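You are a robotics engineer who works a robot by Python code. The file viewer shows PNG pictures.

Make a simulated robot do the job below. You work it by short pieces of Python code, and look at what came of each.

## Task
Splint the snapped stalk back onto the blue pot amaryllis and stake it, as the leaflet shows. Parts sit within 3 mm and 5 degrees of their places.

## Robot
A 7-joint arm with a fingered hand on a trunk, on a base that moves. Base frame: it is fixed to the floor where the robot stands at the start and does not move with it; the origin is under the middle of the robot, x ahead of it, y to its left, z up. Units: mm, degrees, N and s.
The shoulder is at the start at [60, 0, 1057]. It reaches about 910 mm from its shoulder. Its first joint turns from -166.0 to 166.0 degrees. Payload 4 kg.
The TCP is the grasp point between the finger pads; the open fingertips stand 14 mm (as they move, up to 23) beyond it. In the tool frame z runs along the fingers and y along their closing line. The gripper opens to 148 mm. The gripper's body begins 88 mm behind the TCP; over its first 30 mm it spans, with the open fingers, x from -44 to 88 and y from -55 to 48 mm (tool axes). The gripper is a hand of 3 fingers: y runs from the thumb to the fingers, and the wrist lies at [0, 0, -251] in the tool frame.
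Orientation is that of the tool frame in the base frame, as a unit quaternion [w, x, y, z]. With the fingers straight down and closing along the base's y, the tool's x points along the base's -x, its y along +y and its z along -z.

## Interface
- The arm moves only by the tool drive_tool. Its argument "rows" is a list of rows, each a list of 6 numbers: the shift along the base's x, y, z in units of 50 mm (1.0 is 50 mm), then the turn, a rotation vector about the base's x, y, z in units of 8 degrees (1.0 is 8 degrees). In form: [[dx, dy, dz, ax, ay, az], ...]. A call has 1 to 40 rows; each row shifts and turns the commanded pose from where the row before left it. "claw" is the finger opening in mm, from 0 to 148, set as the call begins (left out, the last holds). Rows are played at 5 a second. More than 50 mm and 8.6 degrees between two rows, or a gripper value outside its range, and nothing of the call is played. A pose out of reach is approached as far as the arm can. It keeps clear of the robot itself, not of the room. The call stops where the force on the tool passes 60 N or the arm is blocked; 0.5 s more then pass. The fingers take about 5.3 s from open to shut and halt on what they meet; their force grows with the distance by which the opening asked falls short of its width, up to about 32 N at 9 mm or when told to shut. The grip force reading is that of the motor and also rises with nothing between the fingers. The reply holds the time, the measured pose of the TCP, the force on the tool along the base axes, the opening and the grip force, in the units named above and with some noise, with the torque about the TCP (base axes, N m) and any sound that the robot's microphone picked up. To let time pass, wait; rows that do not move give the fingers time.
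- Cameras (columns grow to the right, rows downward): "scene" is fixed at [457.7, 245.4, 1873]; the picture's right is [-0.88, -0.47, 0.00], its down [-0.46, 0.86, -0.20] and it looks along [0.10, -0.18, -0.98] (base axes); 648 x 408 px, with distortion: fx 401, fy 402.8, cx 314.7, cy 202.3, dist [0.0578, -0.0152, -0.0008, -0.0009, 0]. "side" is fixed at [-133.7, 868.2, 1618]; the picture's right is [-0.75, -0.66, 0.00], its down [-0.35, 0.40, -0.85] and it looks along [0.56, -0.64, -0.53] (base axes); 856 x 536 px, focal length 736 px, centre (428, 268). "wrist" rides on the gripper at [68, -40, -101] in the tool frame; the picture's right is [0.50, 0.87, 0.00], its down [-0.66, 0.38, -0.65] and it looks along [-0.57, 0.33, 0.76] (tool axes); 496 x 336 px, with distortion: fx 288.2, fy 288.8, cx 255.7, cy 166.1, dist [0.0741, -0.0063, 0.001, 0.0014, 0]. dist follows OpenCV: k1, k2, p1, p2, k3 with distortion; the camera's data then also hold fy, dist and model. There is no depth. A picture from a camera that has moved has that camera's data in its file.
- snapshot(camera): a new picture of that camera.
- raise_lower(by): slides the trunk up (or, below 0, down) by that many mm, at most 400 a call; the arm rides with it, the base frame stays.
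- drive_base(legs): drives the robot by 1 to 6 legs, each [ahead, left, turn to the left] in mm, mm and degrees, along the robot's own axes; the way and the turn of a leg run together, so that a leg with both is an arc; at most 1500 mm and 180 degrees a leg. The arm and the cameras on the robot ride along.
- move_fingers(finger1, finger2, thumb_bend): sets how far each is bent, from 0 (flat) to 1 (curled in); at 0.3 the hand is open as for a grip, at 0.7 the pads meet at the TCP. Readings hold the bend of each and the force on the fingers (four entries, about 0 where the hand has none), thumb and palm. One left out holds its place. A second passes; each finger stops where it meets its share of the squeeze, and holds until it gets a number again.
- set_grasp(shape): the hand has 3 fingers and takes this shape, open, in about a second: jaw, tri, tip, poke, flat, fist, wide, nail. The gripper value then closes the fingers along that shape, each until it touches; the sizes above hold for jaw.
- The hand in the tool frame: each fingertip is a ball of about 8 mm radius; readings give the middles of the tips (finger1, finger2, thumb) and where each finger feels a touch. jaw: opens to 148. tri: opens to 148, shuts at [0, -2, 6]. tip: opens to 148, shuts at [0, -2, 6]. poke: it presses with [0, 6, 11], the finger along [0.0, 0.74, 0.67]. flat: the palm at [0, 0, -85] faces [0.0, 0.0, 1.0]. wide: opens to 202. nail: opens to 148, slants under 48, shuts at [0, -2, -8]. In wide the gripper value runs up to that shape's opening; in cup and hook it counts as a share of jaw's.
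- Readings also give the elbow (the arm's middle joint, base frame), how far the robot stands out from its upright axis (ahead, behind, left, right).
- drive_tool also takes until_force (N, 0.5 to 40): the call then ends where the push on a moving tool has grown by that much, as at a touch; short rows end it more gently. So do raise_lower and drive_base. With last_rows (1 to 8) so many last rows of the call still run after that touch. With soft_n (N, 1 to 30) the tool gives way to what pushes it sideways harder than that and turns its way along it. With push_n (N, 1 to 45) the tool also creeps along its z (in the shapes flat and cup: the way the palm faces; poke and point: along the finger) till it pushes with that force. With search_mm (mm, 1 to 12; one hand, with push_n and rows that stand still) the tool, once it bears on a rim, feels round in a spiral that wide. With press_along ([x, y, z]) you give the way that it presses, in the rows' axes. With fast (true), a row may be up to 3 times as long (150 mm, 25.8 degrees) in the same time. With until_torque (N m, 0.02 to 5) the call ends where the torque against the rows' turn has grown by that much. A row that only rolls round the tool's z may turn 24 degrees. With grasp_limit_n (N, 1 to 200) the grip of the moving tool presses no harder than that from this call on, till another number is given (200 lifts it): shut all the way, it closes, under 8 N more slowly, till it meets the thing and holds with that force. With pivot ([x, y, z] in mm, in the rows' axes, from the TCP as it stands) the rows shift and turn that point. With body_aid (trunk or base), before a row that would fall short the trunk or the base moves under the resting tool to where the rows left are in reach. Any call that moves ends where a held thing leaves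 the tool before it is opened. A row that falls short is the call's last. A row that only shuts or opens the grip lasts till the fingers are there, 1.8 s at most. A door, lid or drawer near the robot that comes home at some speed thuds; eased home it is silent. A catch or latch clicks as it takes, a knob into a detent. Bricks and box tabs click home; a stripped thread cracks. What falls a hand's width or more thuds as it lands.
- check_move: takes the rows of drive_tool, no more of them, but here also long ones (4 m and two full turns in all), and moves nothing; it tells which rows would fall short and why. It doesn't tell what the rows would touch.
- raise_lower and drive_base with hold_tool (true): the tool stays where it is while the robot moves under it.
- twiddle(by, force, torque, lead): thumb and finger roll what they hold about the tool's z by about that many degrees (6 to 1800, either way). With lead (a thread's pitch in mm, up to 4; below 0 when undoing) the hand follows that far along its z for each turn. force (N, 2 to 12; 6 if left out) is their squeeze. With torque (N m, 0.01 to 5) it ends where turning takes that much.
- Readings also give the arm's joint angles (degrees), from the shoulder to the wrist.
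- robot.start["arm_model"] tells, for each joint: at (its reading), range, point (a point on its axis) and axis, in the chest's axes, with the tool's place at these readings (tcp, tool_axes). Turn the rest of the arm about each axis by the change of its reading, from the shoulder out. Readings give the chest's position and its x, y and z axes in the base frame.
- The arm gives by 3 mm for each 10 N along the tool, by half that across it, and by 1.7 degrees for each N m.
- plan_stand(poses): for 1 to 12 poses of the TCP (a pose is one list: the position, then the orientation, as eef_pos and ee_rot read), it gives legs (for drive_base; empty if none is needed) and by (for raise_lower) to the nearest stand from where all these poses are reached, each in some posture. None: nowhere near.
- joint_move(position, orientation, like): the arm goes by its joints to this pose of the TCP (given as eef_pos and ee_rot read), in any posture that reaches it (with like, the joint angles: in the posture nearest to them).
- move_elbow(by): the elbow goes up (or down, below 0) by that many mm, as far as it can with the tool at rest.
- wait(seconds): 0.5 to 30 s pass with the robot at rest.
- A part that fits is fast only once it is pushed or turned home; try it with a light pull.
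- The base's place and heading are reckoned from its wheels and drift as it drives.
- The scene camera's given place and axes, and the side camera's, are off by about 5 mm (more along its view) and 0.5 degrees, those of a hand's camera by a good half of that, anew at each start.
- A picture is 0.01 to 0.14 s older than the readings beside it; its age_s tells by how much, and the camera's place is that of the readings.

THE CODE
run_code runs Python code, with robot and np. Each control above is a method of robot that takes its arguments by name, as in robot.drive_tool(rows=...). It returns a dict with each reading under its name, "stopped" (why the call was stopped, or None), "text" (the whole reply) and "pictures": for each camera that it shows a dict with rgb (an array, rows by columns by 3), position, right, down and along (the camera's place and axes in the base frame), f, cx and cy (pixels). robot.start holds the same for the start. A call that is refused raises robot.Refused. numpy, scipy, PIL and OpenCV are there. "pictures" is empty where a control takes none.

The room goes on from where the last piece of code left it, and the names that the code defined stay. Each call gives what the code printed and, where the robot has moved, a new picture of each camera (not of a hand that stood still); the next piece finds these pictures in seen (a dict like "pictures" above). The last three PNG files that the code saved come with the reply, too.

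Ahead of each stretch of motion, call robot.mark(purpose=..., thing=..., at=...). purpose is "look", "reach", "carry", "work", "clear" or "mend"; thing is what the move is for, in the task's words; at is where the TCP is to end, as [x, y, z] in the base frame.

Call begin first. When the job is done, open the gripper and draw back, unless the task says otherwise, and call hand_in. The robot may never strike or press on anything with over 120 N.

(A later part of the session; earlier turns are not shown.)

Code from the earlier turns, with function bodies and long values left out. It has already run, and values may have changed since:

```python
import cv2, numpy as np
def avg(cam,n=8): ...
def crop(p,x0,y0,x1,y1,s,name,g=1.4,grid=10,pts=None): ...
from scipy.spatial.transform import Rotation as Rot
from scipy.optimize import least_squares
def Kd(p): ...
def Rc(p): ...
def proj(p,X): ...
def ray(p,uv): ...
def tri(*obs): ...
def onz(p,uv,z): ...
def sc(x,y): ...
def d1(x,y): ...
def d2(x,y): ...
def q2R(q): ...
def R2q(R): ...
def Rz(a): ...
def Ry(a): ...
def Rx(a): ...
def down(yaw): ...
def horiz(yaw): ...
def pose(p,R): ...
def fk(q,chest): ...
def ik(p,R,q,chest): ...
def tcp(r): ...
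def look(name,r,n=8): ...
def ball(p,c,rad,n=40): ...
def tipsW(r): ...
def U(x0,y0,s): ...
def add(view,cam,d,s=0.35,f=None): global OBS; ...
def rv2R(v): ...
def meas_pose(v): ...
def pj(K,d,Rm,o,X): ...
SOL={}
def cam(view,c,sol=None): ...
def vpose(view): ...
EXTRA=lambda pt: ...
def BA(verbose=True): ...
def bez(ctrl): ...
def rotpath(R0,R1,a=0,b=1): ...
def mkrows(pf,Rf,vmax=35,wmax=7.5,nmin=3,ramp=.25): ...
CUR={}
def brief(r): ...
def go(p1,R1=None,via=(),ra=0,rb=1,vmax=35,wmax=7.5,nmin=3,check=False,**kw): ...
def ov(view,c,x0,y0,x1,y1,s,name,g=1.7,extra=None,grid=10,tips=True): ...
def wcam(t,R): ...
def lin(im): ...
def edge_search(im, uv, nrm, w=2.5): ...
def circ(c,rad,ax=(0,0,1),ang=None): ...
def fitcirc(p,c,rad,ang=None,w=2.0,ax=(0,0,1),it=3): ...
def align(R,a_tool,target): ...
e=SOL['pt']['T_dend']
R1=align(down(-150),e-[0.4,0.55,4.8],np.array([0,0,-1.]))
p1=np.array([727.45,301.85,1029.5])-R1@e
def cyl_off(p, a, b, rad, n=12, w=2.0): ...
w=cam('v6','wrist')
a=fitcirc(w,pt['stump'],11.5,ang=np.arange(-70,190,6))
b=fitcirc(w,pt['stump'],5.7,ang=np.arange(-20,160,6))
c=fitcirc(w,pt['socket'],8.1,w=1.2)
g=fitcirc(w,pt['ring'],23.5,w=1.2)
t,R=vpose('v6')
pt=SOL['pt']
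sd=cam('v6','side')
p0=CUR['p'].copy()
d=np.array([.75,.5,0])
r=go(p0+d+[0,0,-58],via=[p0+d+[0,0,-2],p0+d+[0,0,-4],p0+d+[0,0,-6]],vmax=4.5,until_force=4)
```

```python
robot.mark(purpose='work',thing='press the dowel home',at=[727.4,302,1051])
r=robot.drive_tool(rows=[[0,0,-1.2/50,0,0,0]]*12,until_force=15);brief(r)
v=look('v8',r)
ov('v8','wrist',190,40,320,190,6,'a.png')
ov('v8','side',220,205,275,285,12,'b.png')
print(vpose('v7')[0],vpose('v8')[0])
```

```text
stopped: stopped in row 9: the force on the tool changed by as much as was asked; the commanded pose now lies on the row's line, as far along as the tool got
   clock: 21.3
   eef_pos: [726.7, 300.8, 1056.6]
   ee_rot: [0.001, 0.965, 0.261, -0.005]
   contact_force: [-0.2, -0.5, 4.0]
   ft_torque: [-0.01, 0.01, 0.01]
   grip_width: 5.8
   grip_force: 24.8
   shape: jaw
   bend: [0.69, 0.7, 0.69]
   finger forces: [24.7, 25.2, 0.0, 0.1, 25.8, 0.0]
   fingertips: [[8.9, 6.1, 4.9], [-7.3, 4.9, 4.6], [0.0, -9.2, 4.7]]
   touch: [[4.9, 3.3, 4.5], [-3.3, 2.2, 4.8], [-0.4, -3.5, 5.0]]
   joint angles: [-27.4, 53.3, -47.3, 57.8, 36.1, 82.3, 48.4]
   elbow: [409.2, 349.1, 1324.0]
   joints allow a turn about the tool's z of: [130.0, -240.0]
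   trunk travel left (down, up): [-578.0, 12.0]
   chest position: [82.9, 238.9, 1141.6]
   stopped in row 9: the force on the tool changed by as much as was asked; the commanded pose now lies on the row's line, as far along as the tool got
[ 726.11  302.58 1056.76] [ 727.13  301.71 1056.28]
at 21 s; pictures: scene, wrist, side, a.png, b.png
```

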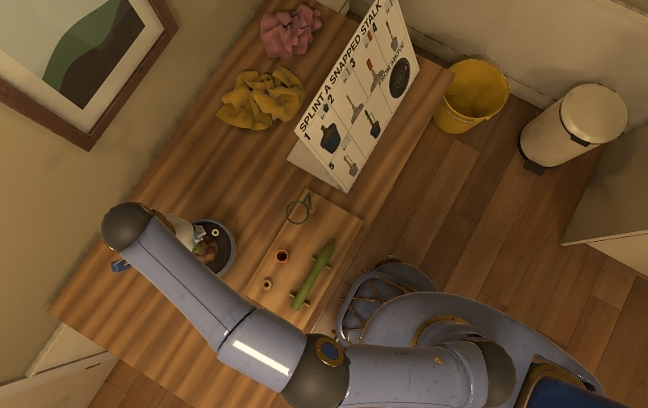

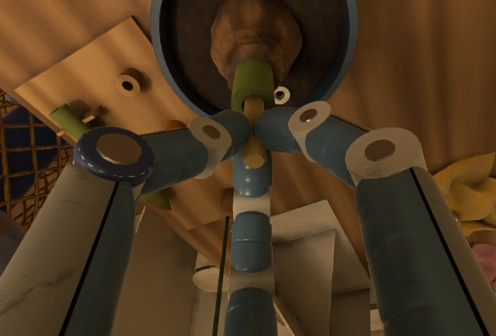

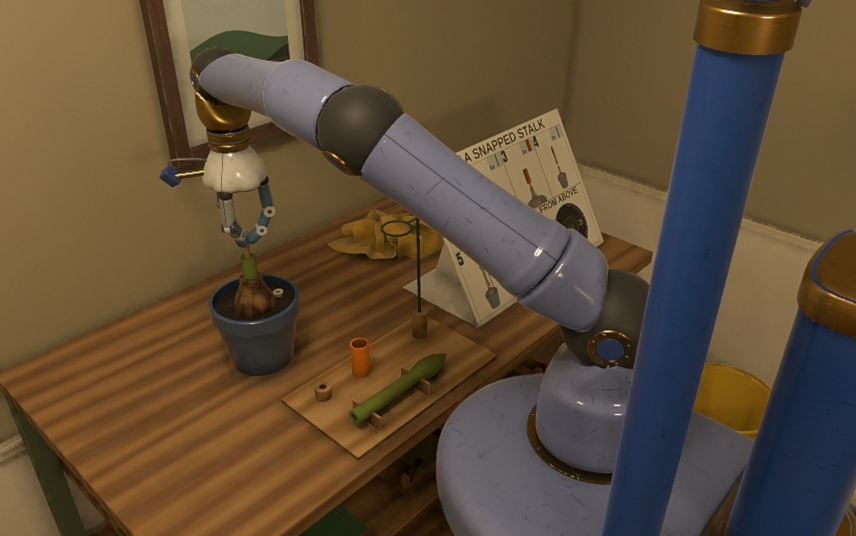

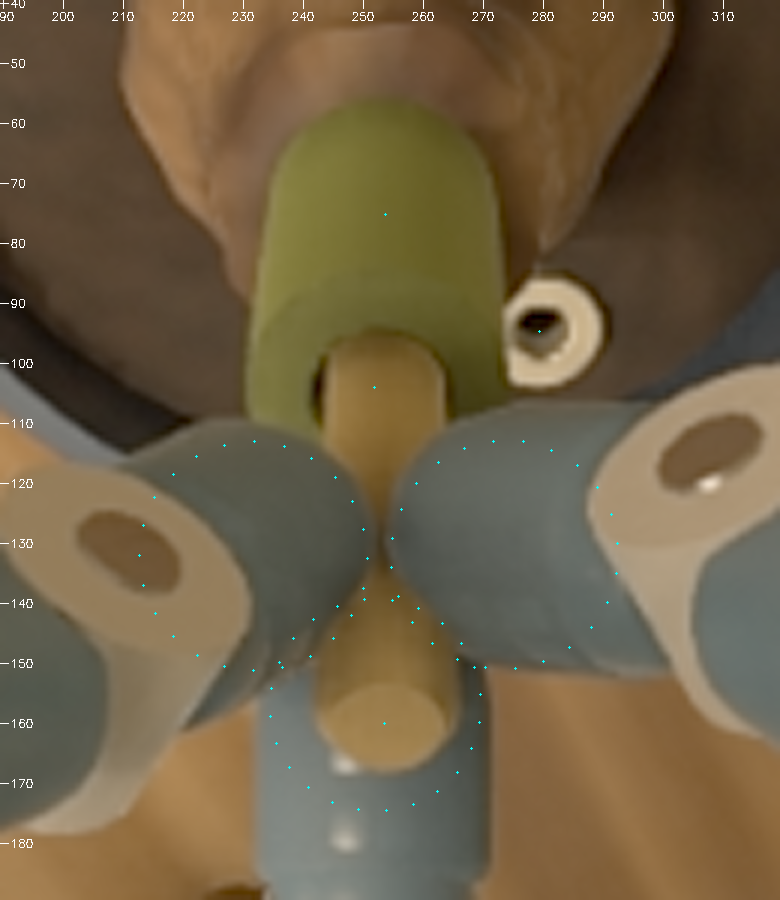

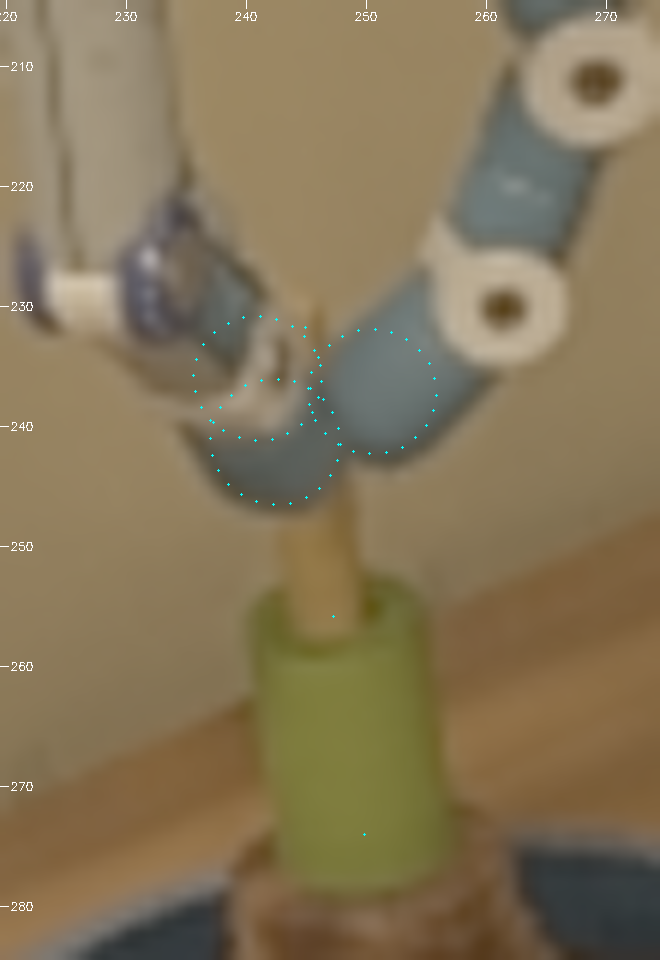

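```python
pt=SOL['pt'];st=pt['stump']
def fitz(p,c,rad,ang,z0,w=1.5,it=3,ax=(0,0,1)):
    z=z0;ang=np.array(ang,float)
    for i in range(it):
        C=[c[0],c[1],z];uv=proj(p,circ(C,rad,ax,ang));tg=proj(p,circ(C,rad,ax,ang+.5))-uv;n=np.c_[tg[:,1],-tg[:,0]];n/=np.linalg.norm(n,axis=1)[:,None]
        e,s=edge_search(p['rgb'],uv,n,w)
        o=least_squares(lambda x:((proj(p,circ([c[0],c[1],x[0]],rad,ax,ang))-e)*n).sum(1),[z],loss='cauchy',f_scale=.3);z=o.x[0]
    return round(z,1),round(float(np.median(abs(o.fun))),2)
print('stump foot',fitz(cam('v0','side'),st,11.5,np.arange(100,200,5),985),fitz(cam('v6','wrist'),st,11.5,np.arange(10,110,5),985),fitz(cam('v5','wrist'),st,11.5,np.arange(80,180,5),985))
t,R=vpose('v8');print('dowel end',t+R@pt['T_dend'],'top',t+R@pt['T_dtop'])
print('sleeve foot',fitz(cam('v0','side'),pt['sleeve'],14.5,np.arange(90,180,5),827))
# leaflet rectified
def rect(p,quad,W,H):
    K,d=Kd(p);q=cv2.undistortPoints(np.array([quad],float),K,d).reshape(-1,2)
    Hm=cv2.getPerspectiveTransform(np.float32([[0,0],[W,0],[W,H],[0,H]]),np.float32(q))
    g=np.stack(np.meshgrid(np.arange(W),np.arange(H)),-1).reshape(-1,1,2).astype(float)
    n=cv2.perspectiveTransform(g,Hm).reshape(-1,2);uv=pj(K,d,np.eye(3),np.zeros(3),np.c_[n,np.ones(len(n))]).reshape(H,W,2).astype(np.float32)
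    return cv2.remap(p['rgb'].astype(np.float32),uv[...,0],uv[...,1],cv2.INTER_CUBIC)
sd=cam('v0','side');sc0=cam('v0','scene');w0=cam('v0','wrist')
TL=tri((sc0,(294,131)),(sd,(417,170)),(w0,(213,273)))[0];BL=tri((sc0,(346.5,193.5)),(sd,(477,328)),(w0,(263.5,110)))[0];BR=tri((sc0,(419.5,70)),(sd,(604,241)))[0];TR=TL+BR-BL
print(TL,BL,BR)
def rect3(p,W=1500,H=1100):
    u,vv=np.meshgrid(np.arange(W)/W,np.arange(H)/H);X=TL+u[...,None]*(TR-TL)+vv[...,None]*(BL-TL)
    uv=pj(*Kd(p),Rc(p),p['position'],X).astype(np.float32);return cv2.remap(p['rgb'].astype(np.float32),uv[...,0],uv[...,1],cv2.INTER_CUBIC)
crop(rect3(w0),0,0,1500,1100,1,'a.png',grid=0);crop(rect3(sd),0,0,1500,1100,1,'b.png',grid=0)
```

```text
stump foot (np.float64(984.7), 0.1) (np.float64(983.7), 0.2) (np.float64(985.1), 0.1)
dowel end [728.07 301.72 985.9 ] top [ 727.38  299.48 1062.08]
sleeve foot (np.float64(827.5), 0.1)
[ 646.52   -6.19 1084.39] [499.49  -0.95 821.41] [ 481.55 -418.7   824.09]
at 21 s; pictures: a.png, b.png
```

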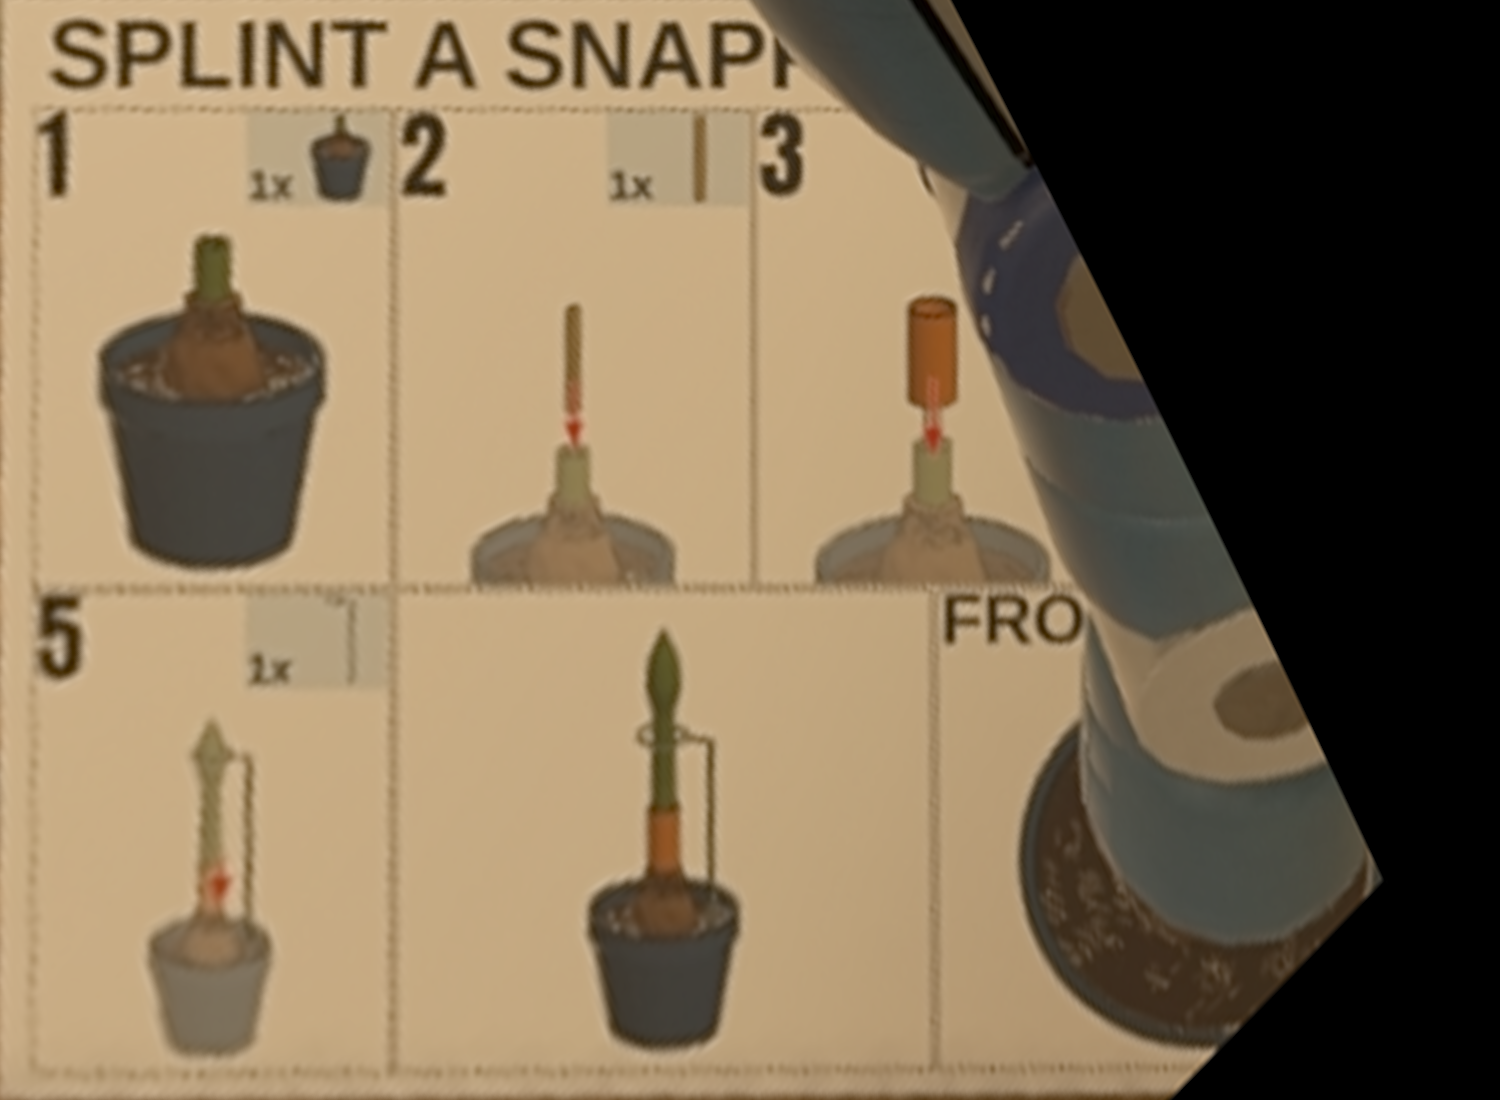

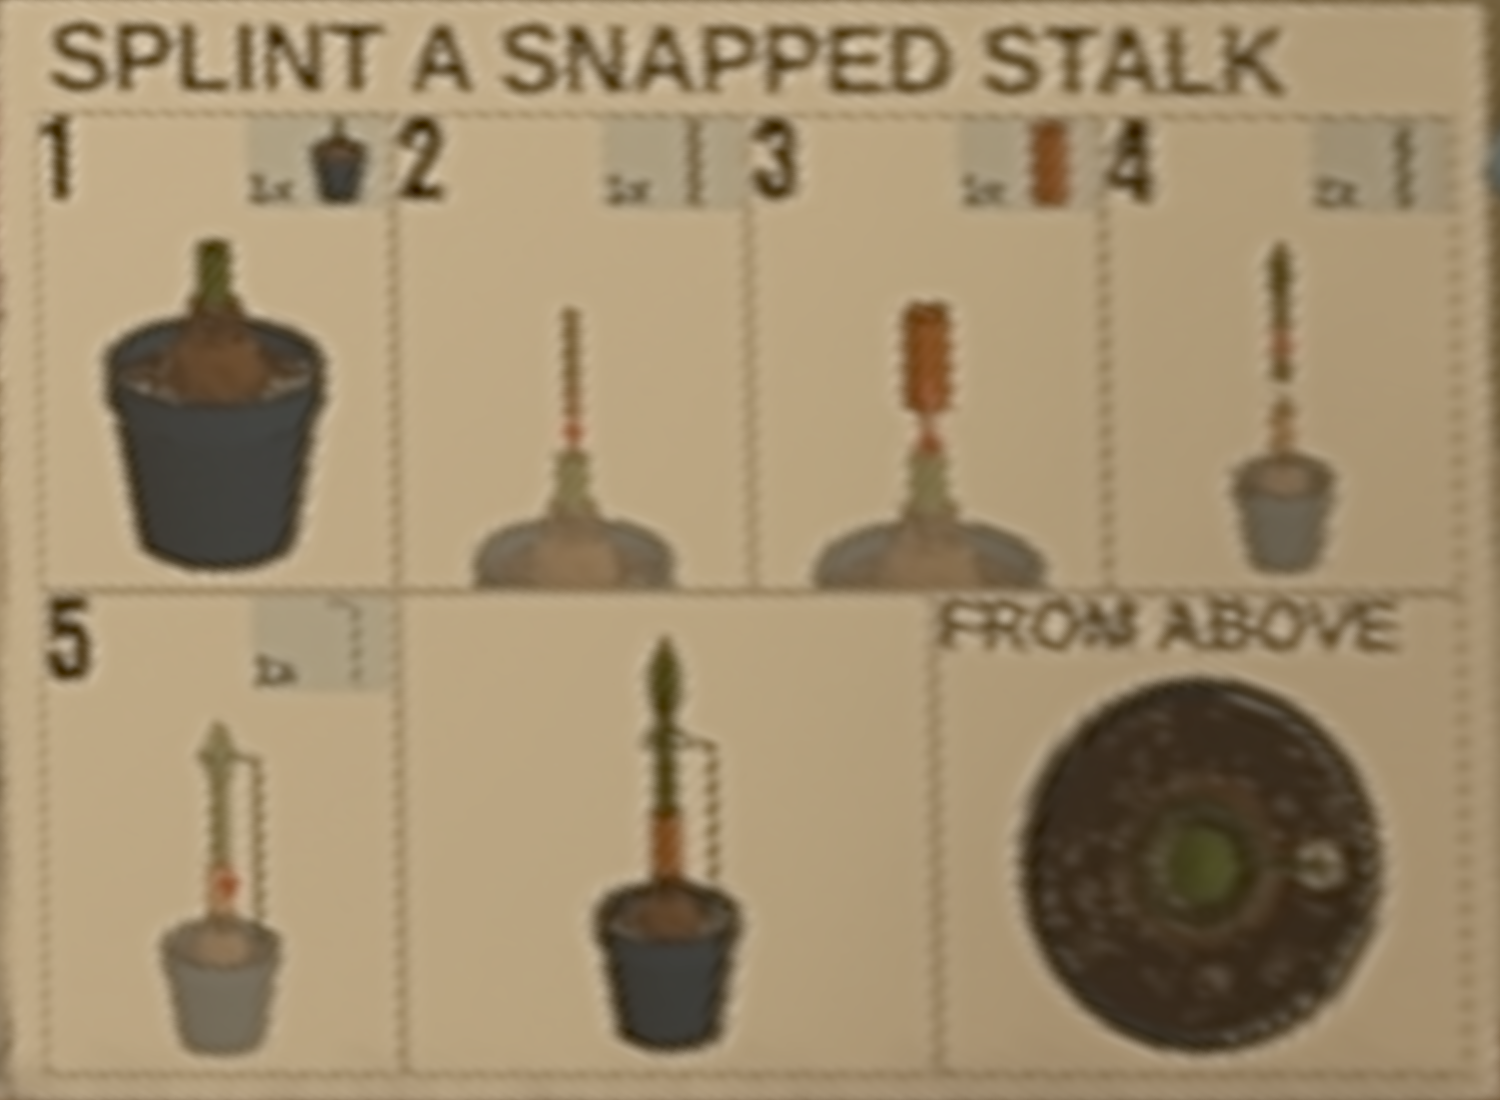

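```python
def hand(op):
    u=np.clip(op/148,0,1);S=[]
    k=[(33,-88),(50+19*u,-34-10*u),(30+52*u,-8-7*u),(8+op/2,6+2*np.sin(np.pi*u))]
    for a in np.radians([30,150,270]):
        d=np.array([np.cos(a),np.sin(a)])
        for (r0,z0),(r1,z1),rr in zip(k[:-1],k[1:],(13,12,9)):
            for s in np.linspace(0,1,5): S.append([*(d*(r0+(r1-r0)*s)),z0+(z1-z0)*s,rr])
        S.append([*(d*28),-105,24])
    S+=[[0,0,-125,42],[0,0,-160,36],[0,0,-190,40],[0,0,-215,45],[0,0,-251,55],[74,-43,-108,19],[50,-29,-112,14]]
    return np.array(S)
def seg(a,b,r,n=12): return np.c_[np.linspace(a,b,n),np.full(n,r)]
def ringo(c,R_,r): X=circ(c,R_);return np.c_[X,np.full(len(X),r)]
pt=SOL['pt'];st=pt['stump'].copy()
OB={'stake':np.vstack([seg(pt['stakehole'],pt['staketop'],3,30),ringo(pt['ring'],23.5,2),seg(pt['stakehole']-[0,0,40],pt['stakehole']-[0,0,8],14,4)]),
'pot':np.vstack([ringo([st[0],st[1],z],rr,4) for z,rr in((937,66),(920,66),(880,58))]),
'stump':np.vstack([seg(st-[0,0,35],st-[0,0,8],12),seg(st-[0,0,75],st-[0,0,60],32,3)]),'dowel':seg(st,st+[0,0,39],5.5),
'stalk':np.vstack([seg(pt['stalkend'],pt['budtip'],12,25),seg(pt['budtip']+[1,30,0],pt['budtip']+[2,60,0],18,4)]),
'sleeve':np.vstack([ringo(pt['sleeve']-[0,0,z],13.5,1.3) for z in(1,6,12,20,30)]),
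'dholder':seg(pt['dhole']-[0,0,12],pt['dhole']-[0,0,8],15,2),
'leaflet':np.vstack([seg(BL+(BR-BL)*s,TL+(BR-BL)*s,3,40) for s in np.linspace(0,.5,15)])}
def clear(p0,R0,p1,R1,via=(),op=(40,40),ra=0,rb=1,held=None,skip=()):
    pf=bez([p0,*via,p1]);Rf=rotpath(R0,R1,ra,rb);best={}
    for s in np.linspace(0,1,61):
        H=hand(op[0]+(op[1]-op[0])*min(1,s*3))
        if held is not None:H=np.vstack([H,held])
        C=H[:,:3]@Rf(s).T+pf(s)
        for k,O in OB.items():
            if k in skip:continue
            d=(np.linalg.norm(C[:,None]-O[None,:,:3],axis=2)-H[:,3:4]-O[None,:,3]).min()
            if k not in best or d<best[k][0]:best[k]=(round(float(d),1),round(float(s),2))
        d=(C[:,2]-H[:,3]).min()-827
        if 'table' not in best or d<best['table'][0]:best['table']=(round(float(d),1),round(float(s),2))
    print(best)
CUR['p'],CUR['R']=vpose('v8')
via=[[727,302,1160],[590,300,1150],[562,250,1040],[564.6,227.4,960]]
clear(CUR['p'],CUR['R'],[564.6,227.4,884],down(-180),via,op=(22,44),ra=.1,rb=.7)
go([564.6,227.4,884],down(-180),via,ra=.1,rb=.7,check=True)
```

```text
{'stake': (25.4, 1.0), 'pot': (38.8, 1.0), 'stump': (20.6, 0.0), 'dowel': (4.2, 0.0), 'stalk': (40.7, 1.0), 'sleeve': (6.2, 1.0), 'dholder': (37.2, 1.0), 'leaflet': (189.0, 1.0), 'table': (40.4, 1.0)}
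15 every row is in reach
fingertips at the last pose, as now bent (base frame): [[574.0, 222.0, 877.0], [558.0, 223.0, 877.0], [565.0, 236.0, 877.0]]
at 21 s; pictures: scene, wrist, side
```

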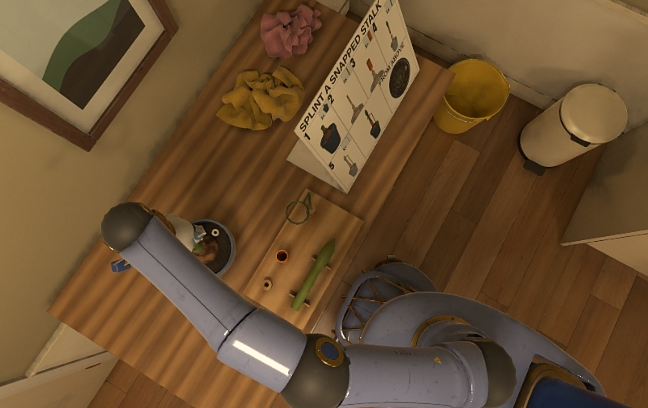

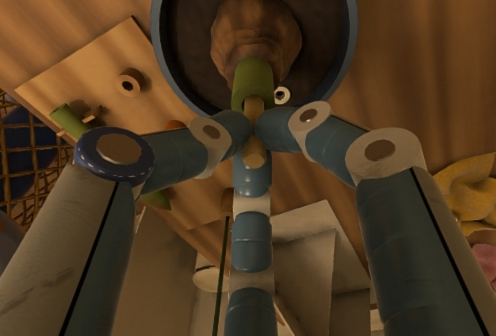

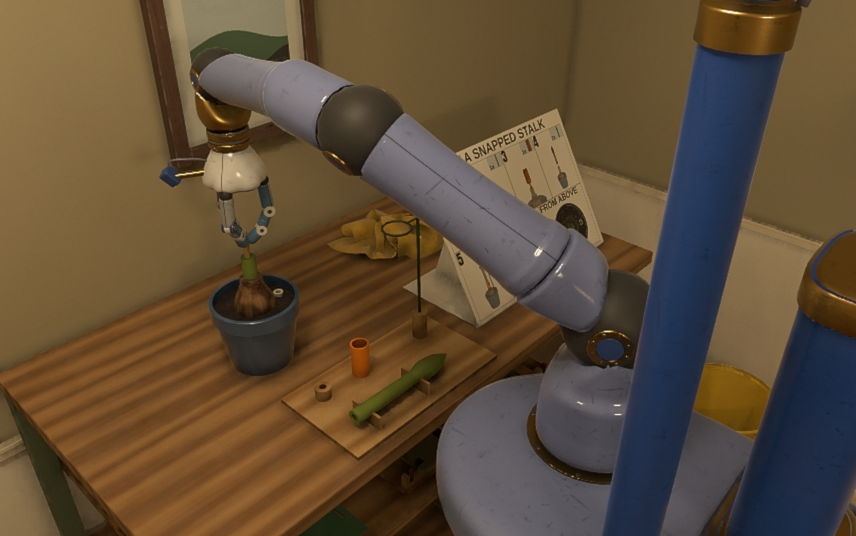

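```python
CUR['p']=np.array([727.65,302.67,1055.3]);CUR['R']=R1
robot.mark(purpose='clear',thing='dowel (splint)',at=[727.4,302,1056])
r=robot.drive_tool(rows=[[0]*6],claw=22);print(r['stopped'],r['grip_width'],r['eef_pos'],r['contact_force'])
look('v9',r)
robot.mark(purpose='reach',thing='orange sleeve',at=[564.6,227.4,884])
via=[[727,302,1160],[590,300,1150],[562,250,1040],[565.2,228,975]]
r=go([565.2,228,915],down(-180),via,ra=.1,rb=.7,claw=44)
v=look('v10',r)
ov('v10','wrist',0,0,496,336,3,'a.png',grid=20)
ov('v10','side',220,215,400,400,6,'b.png')
print(vpose('v10')[0])
```

```text
None 22.3 [727.9, 302.6, 1053.4] [1.1, -0.1, -0.8]
stopped: None
   clock: 25.7
   eef_pos: [567.1, 228.8, 914.8]
   ee_rot: [0.0, 1.0, 0.002, -0.001]
   contact_force: [0.1, 1.1, -0.3]
   ft_torque: [0.02, 0.04, 0.01]
   grip_width: 44.3
   grip_force: 0.1
   shape: jaw
   bend: [0.58, 0.58, 0.58]
   finger forces: [0.1, 0.0, 0.0, 0.1, 0.0, 0.0]
   fingertips: [[26.1, 15.1, 6.1], [-26.1, 15.1, 6.0], [-0.1, -30.5, 6.3]]
   joint angles: [-36.7, 42.9, -48.9, 113.2, 45.8, 45.8, 50.8]
   elbow: [358.7, 362.7, 1370.5]
   joints allow a turn about the tool's z of: [140.0, -310.0]
   trunk travel left (down, up): [-578.0, 12.0]
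   chest position: [83.2, 238.9, 1142.0]
[566.51 228.93 914.21]
at 26 s; pictures: scene, wrist, side, a.png, b.png
```

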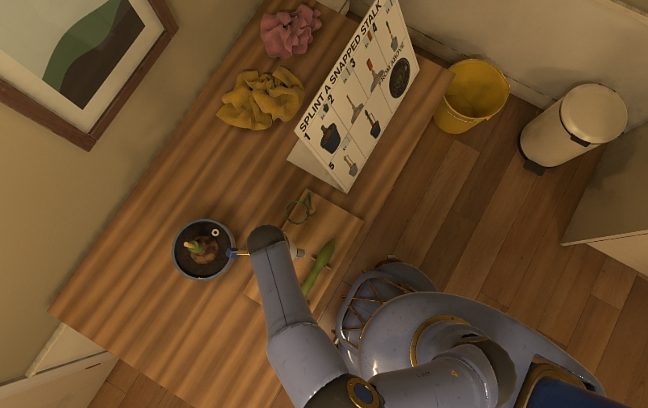

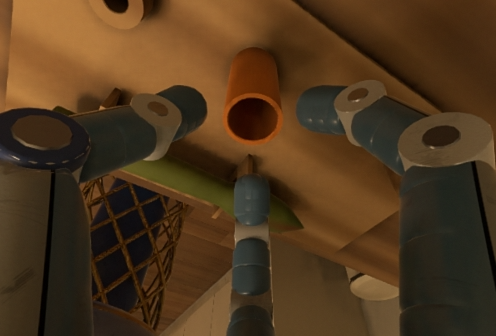

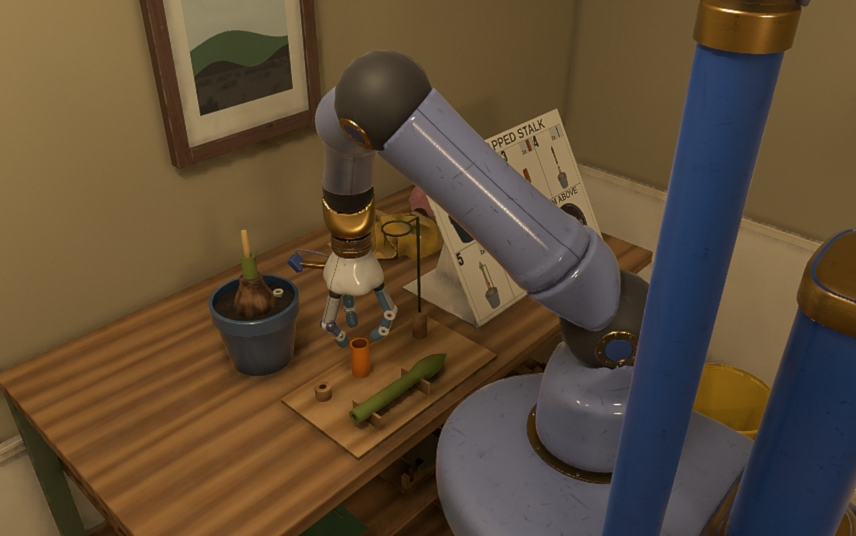

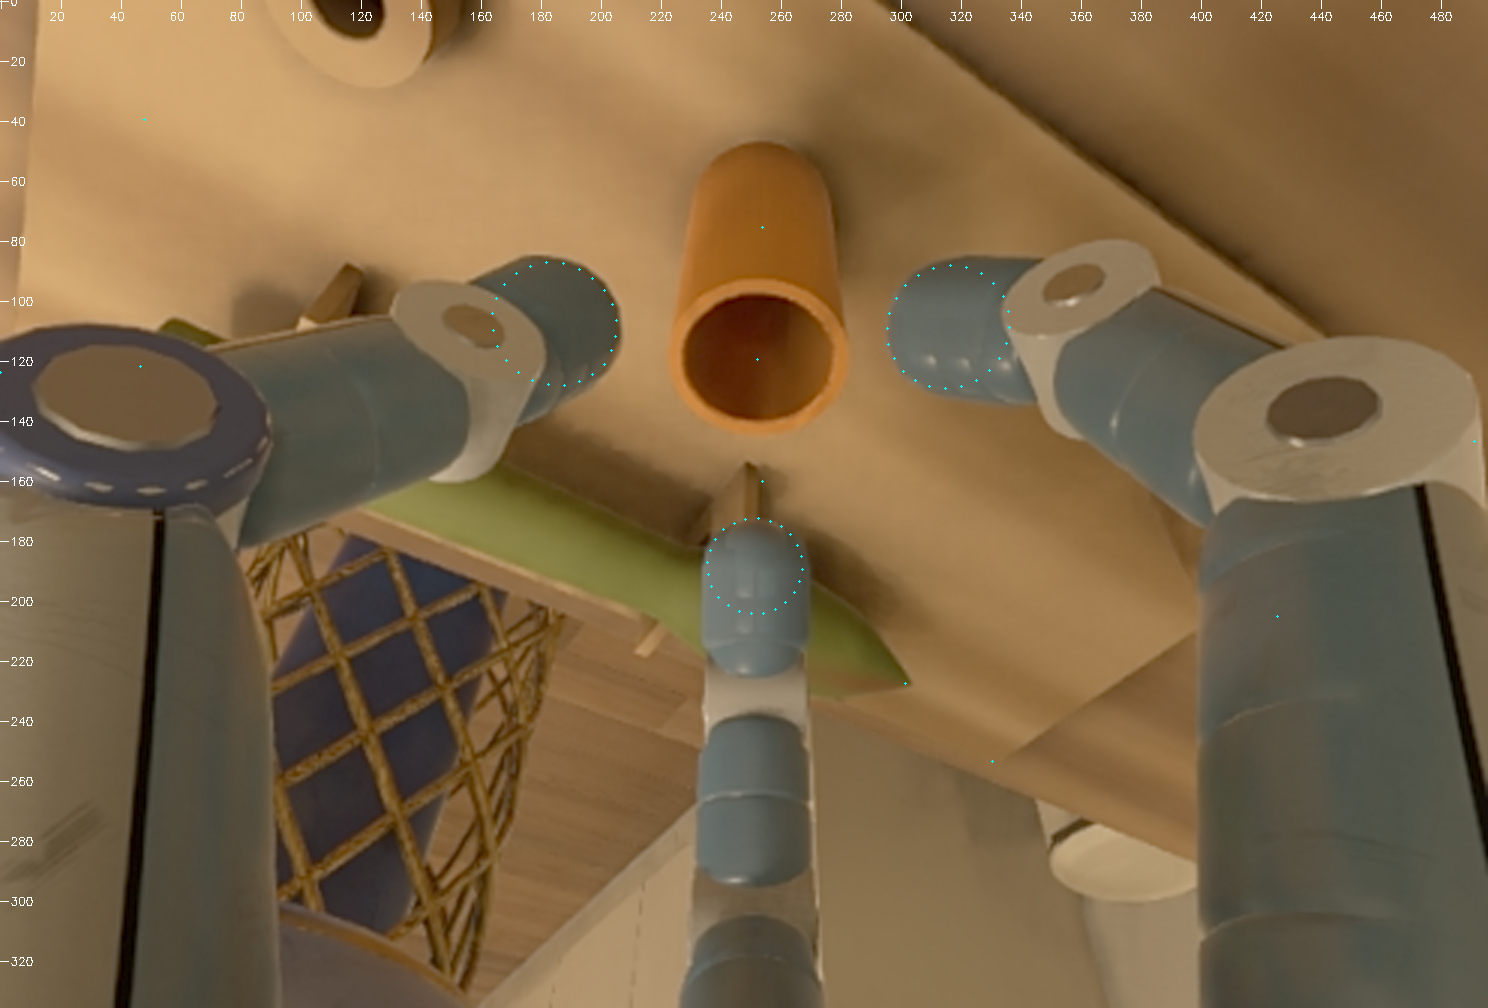

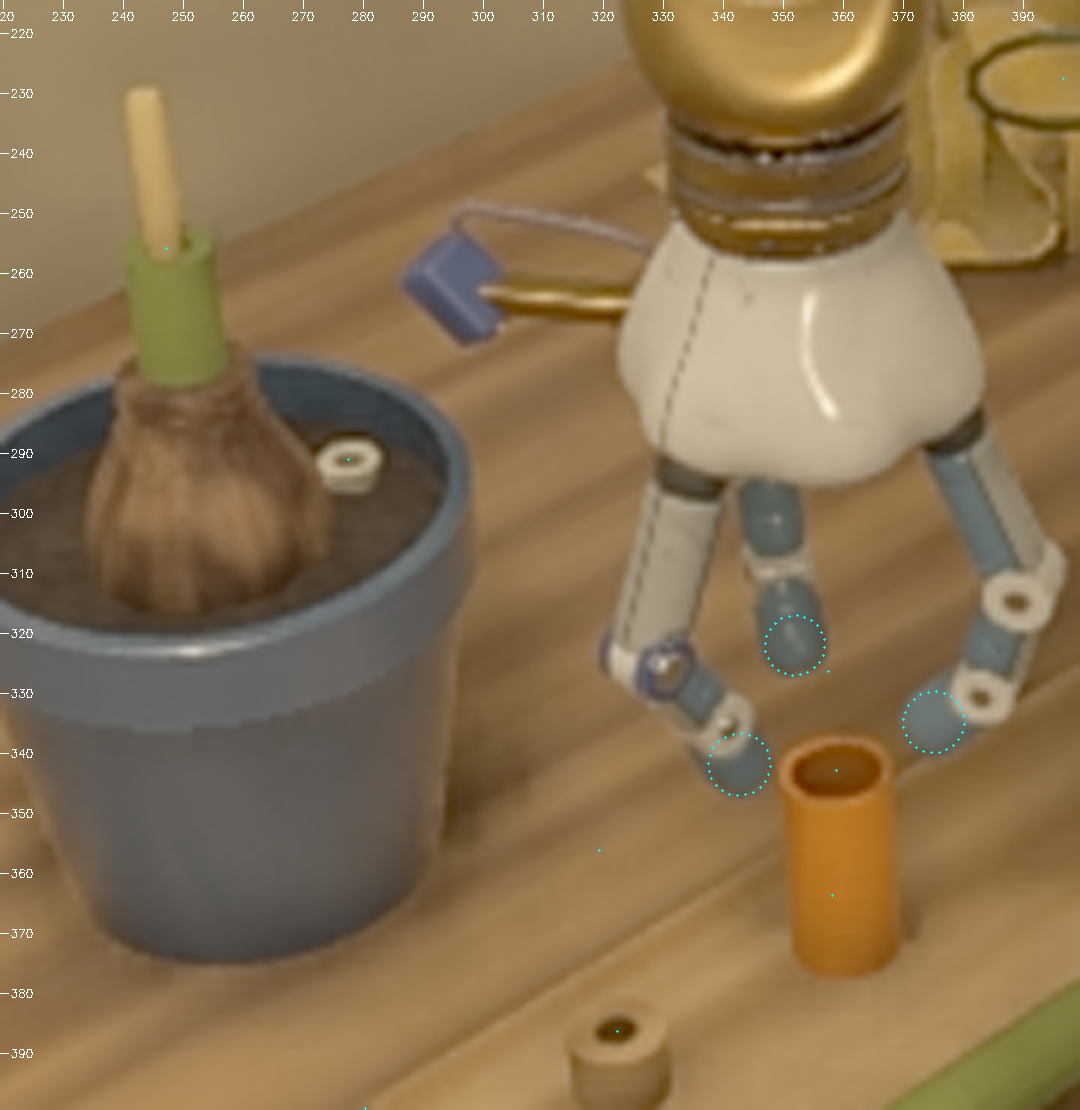

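```python
w=cam('v10','wrist');pt=SOL['pt']
a=fitcirc(w,pt['sleeve'],12.4);b=fitcirc(w,pt['sleeve'],14.6,ang=np.arange(120,300,6),w=1.5);print(a,b)
add('v10','wrist',{'sleeve':a[2]},.3);add('v10','wrist',{'budtip':(303.5,227.5)},1)
add('v10','side',{'tip0':(351.8,321.8),'tip1':(375,334.7),'tip2':(342.4,341.7)},.6)
add('v10','wrist',{'tip0':(316,108.5),'tip1':(251.6,189),'tip2':(185.5,107)},1.3)
BA(False);t,R=vpose('v10');d=SOL['pt']['sleeve']-t;print(t,SOL['pt']['sleeve'],d,Rot.from_matrix(R@down(-180).T).as_rotvec(degrees=True))
CUR['p']=t.copy()
assert np.linalg.norm(d[:2])<4
robot.mark(purpose='reach',thing='orange sleeve',at=[564.6,227.4,882])
r=go(SOL['pt']['sleeve']+[0,0,-6],vmax=16,claw=38)
r=robot.drive_tool(rows=[[0]*6],claw=0,grasp_limit_n=15);brief(r)
v=look('v11',r)
ov('v11','wrist',170,40,340,210,6,'a.png')
```

```text
(array([564.22, 227.12, 887.72]), np.float64(12.42), array([252.06, 120.  ]), 0.22) (array([564.09, 226.86, 887.72]), np.float64(14.95), array([252.38, 120.42]), 0.1)
[566.7  229.02 914.24] [564.38 227.34 887.78] [ -2.33  -1.68 -26.46] [-0.01  0.18  0.21]
stopped: None
   clock: 26.8
   eef_pos: [563.2, 225.3, 880.1]
   ee_rot: [0.0, 1.0, 0.002, 0.0]
   contact_force: [0.3, -0.8, 0.1]
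   ft_torque: [0.03, 0.03, -0.04]
   grip_width: 38.0
   grip_force: 0.1
   shape: jaw
   bend: [0.59, 0.59, 0.6]
   finger forces: [0.0, 0.0, 0.1, 0.0, 0.0, 0.0]
   fingertips: [[23.6, 14.0, 6.5], [-23.9, 14.0, 5.7], [0.4, -26.7, 6.6]]
   joint angles: [-33.6, 45.8, -44.7, 114.1, 49.6, 41.6, 47.5]
   elbow: [374.3, 364.3, 1356.7]
   joints allow a turn about the tool's z of: [140.0, -310.0]
   trunk travel left (down, up): [-578.0, 12.0]
   chest position: [83.1, 238.8, 1142.0]
stopped: None
   clock: 28.0
   eef_pos: [563.3, 225.3, 880.3]
   ee_rot: [0.0, 1.0, 0.002, 0.0]
   contact_force: [0.4, 0.2, 0.4]
   mean force: [0.17, 0.01, 0.46]
   ft_torque: [0.0, -0.01, 0.0]
   grip_width: 23.5
   grip_force: 15.0
   shape: jaw
   bend: [0.64, 0.64, 0.64]
   finger forces: [13.4, 13.1, 0.0, 0.0, 13.5, 0.0]
   fingertips: [[17.2, 10.0, 5.0], [-16.7, 10.1, 5.3], [0.0, -18.4, 5.8]]
   touch: [[12.1, 8.1, 6.1], [-12.6, 6.5, 6.7], [-0.2, -14.9, 6.5]]
   joint angles: [-33.7, 45.8, -44.7, 114.1, 49.6, 41.6, 47.5]
   elbow: [370.6, 362.5, 1359.5]
   joints allow a turn about the tool's z of: [140.0, -310.0]
   trunk travel left (down, up): [-578.0, 12.0]
   chest position: [83.1, 238.8, 1142.0]
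at 28 s; pictures: scene, wrist, side, a.png
```

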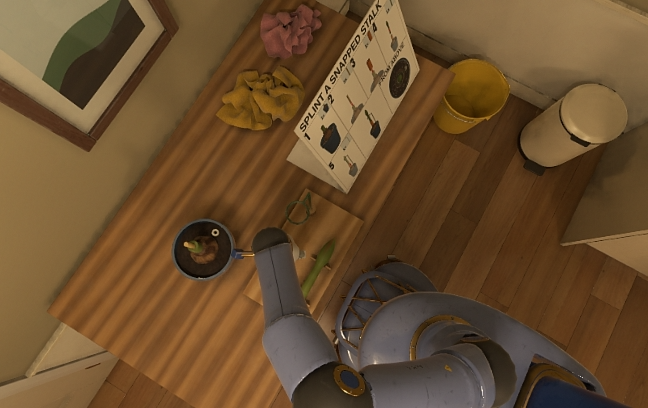

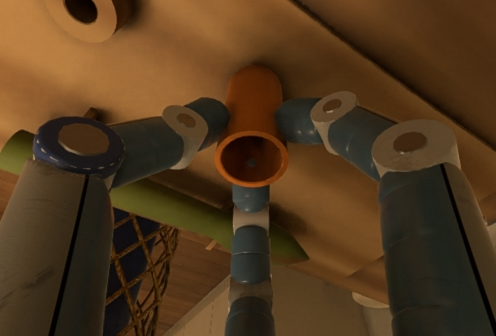

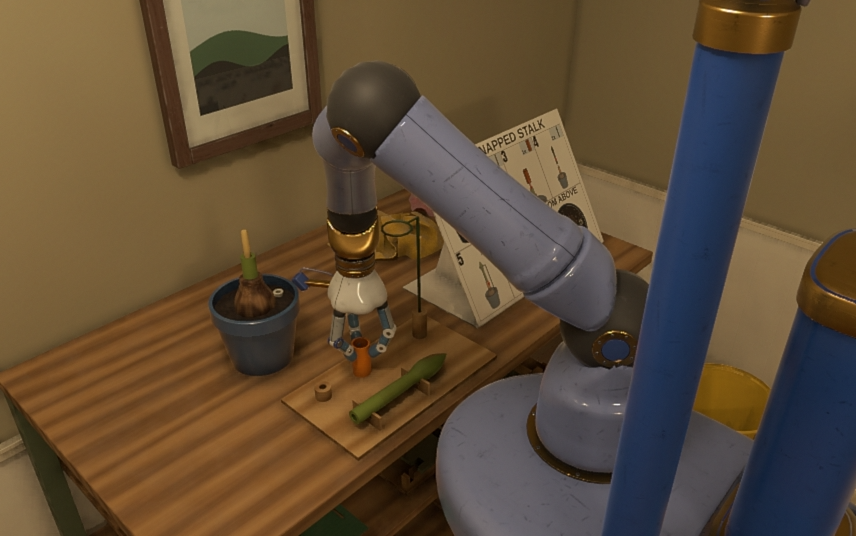

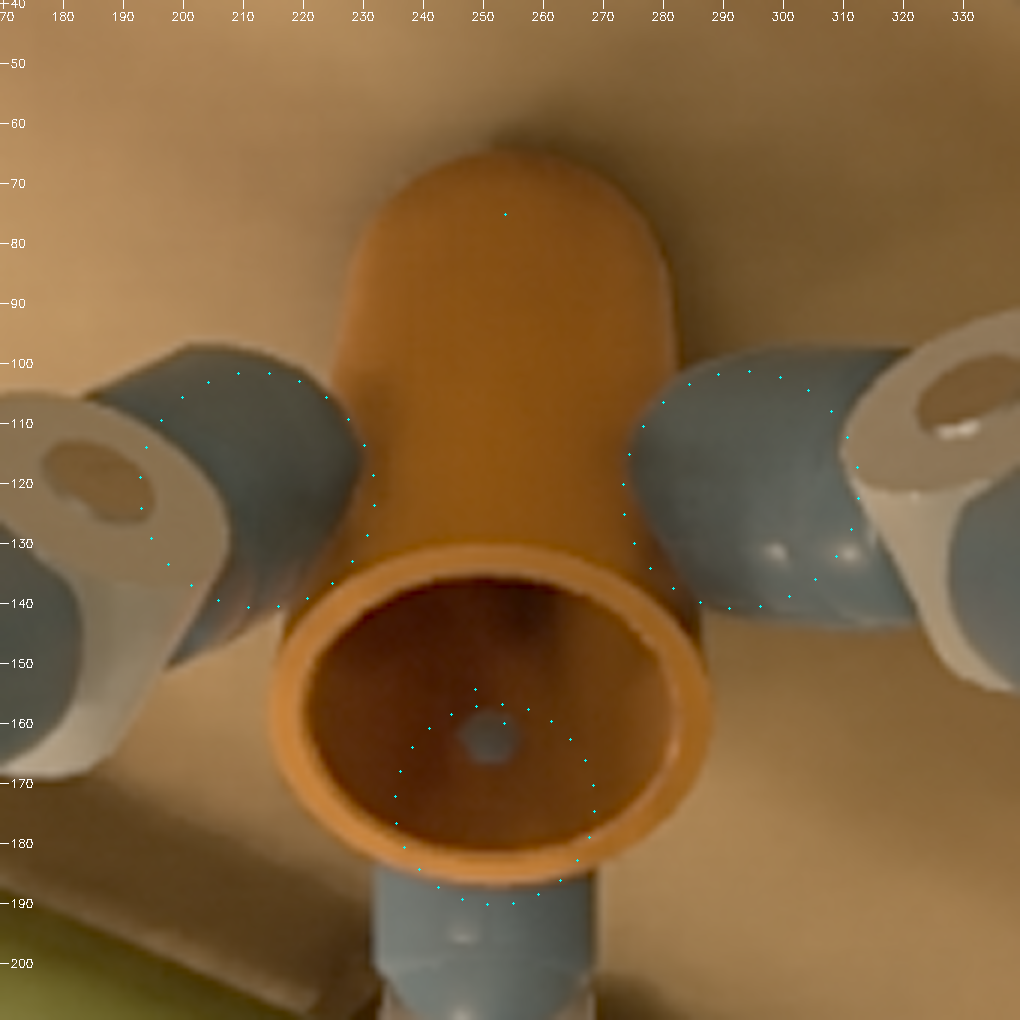

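```python
t,R=vpose('v11');print(t)
CUR['p']=np.array([563.3,226,881.])
via=[[563.3,230,990],[570,290,1150],[660,301,1165]];p1=[727.4,301.9,1127]
held=seg([0,0,0],[0,0,45],15,5)
clear(CUR['p'],CUR['R'],p1,down(-180),via,op=(24,24),held=held,skip=('sleeve',))
robot.mark(purpose='carry',thing='orange sleeve',at=[727.4,301.9,1038])
r=go(p1,down(-180),via,vmax=33)
v=look('v12',r)
ov('v12','wrist',170,10,340,200,6,'a.png')
ov('v12','side',210,180,280,285,10,'b.png')
print(vpose('v12')[0])
```

```text
[562.73 225.46 880.38]
{'stake': (23.5, 0.0), 'pot': (37.0, 0.0), 'stump': (43.0, 1.0), 'dowel': (2.5, 1.0), 'stalk': (42.9, 0.0), 'dholder': (39.2, 0.0), 'leaflet': (187.8, 0.0), 'table': (-6.0, 0.0)}
stopped: None
   clock: 31.7
   eef_pos: [726.9, 299.7, 1126.9]
   ee_rot: [0.0, 1.0, 0.002, -0.001]
   contact_force: [0.1, 0.3, -0.2]
   ft_torque: [0.0, -0.01, -0.01]
   grip_width: 24.4
   grip_force: 15.4
   shape: jaw
   bend: [0.64, 0.64, 0.64]
   finger forces: [14.4, 14.0, 0.0, 0.1, 14.2, 0.0]
   fingertips: [[18.2, 10.3, 4.7], [-16.7, 10.1, 5.3], [0.0, -18.4, 5.8]]
   touch: [[13.1, 7.8, 5.5], [-12.8, 7.4, 6.7], [0.7, -14.0, 5.8]]
   joint angles: [-26.2, 52.1, -52.9, 48.3, 39.1, 93.3, 79.4]
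   elbow: [406.8, 338.9, 1332.4]
   joints allow a turn about the tool's z of: [100.0, -270.0]
   trunk travel left (down, up): [-578.0, 12.0]
   chest position: [83.1, 238.9, 1141.1]
[ 725.97  300.47 1126.75]
at 32 s; pictures: scene, wrist, side, a.png, b.png
```

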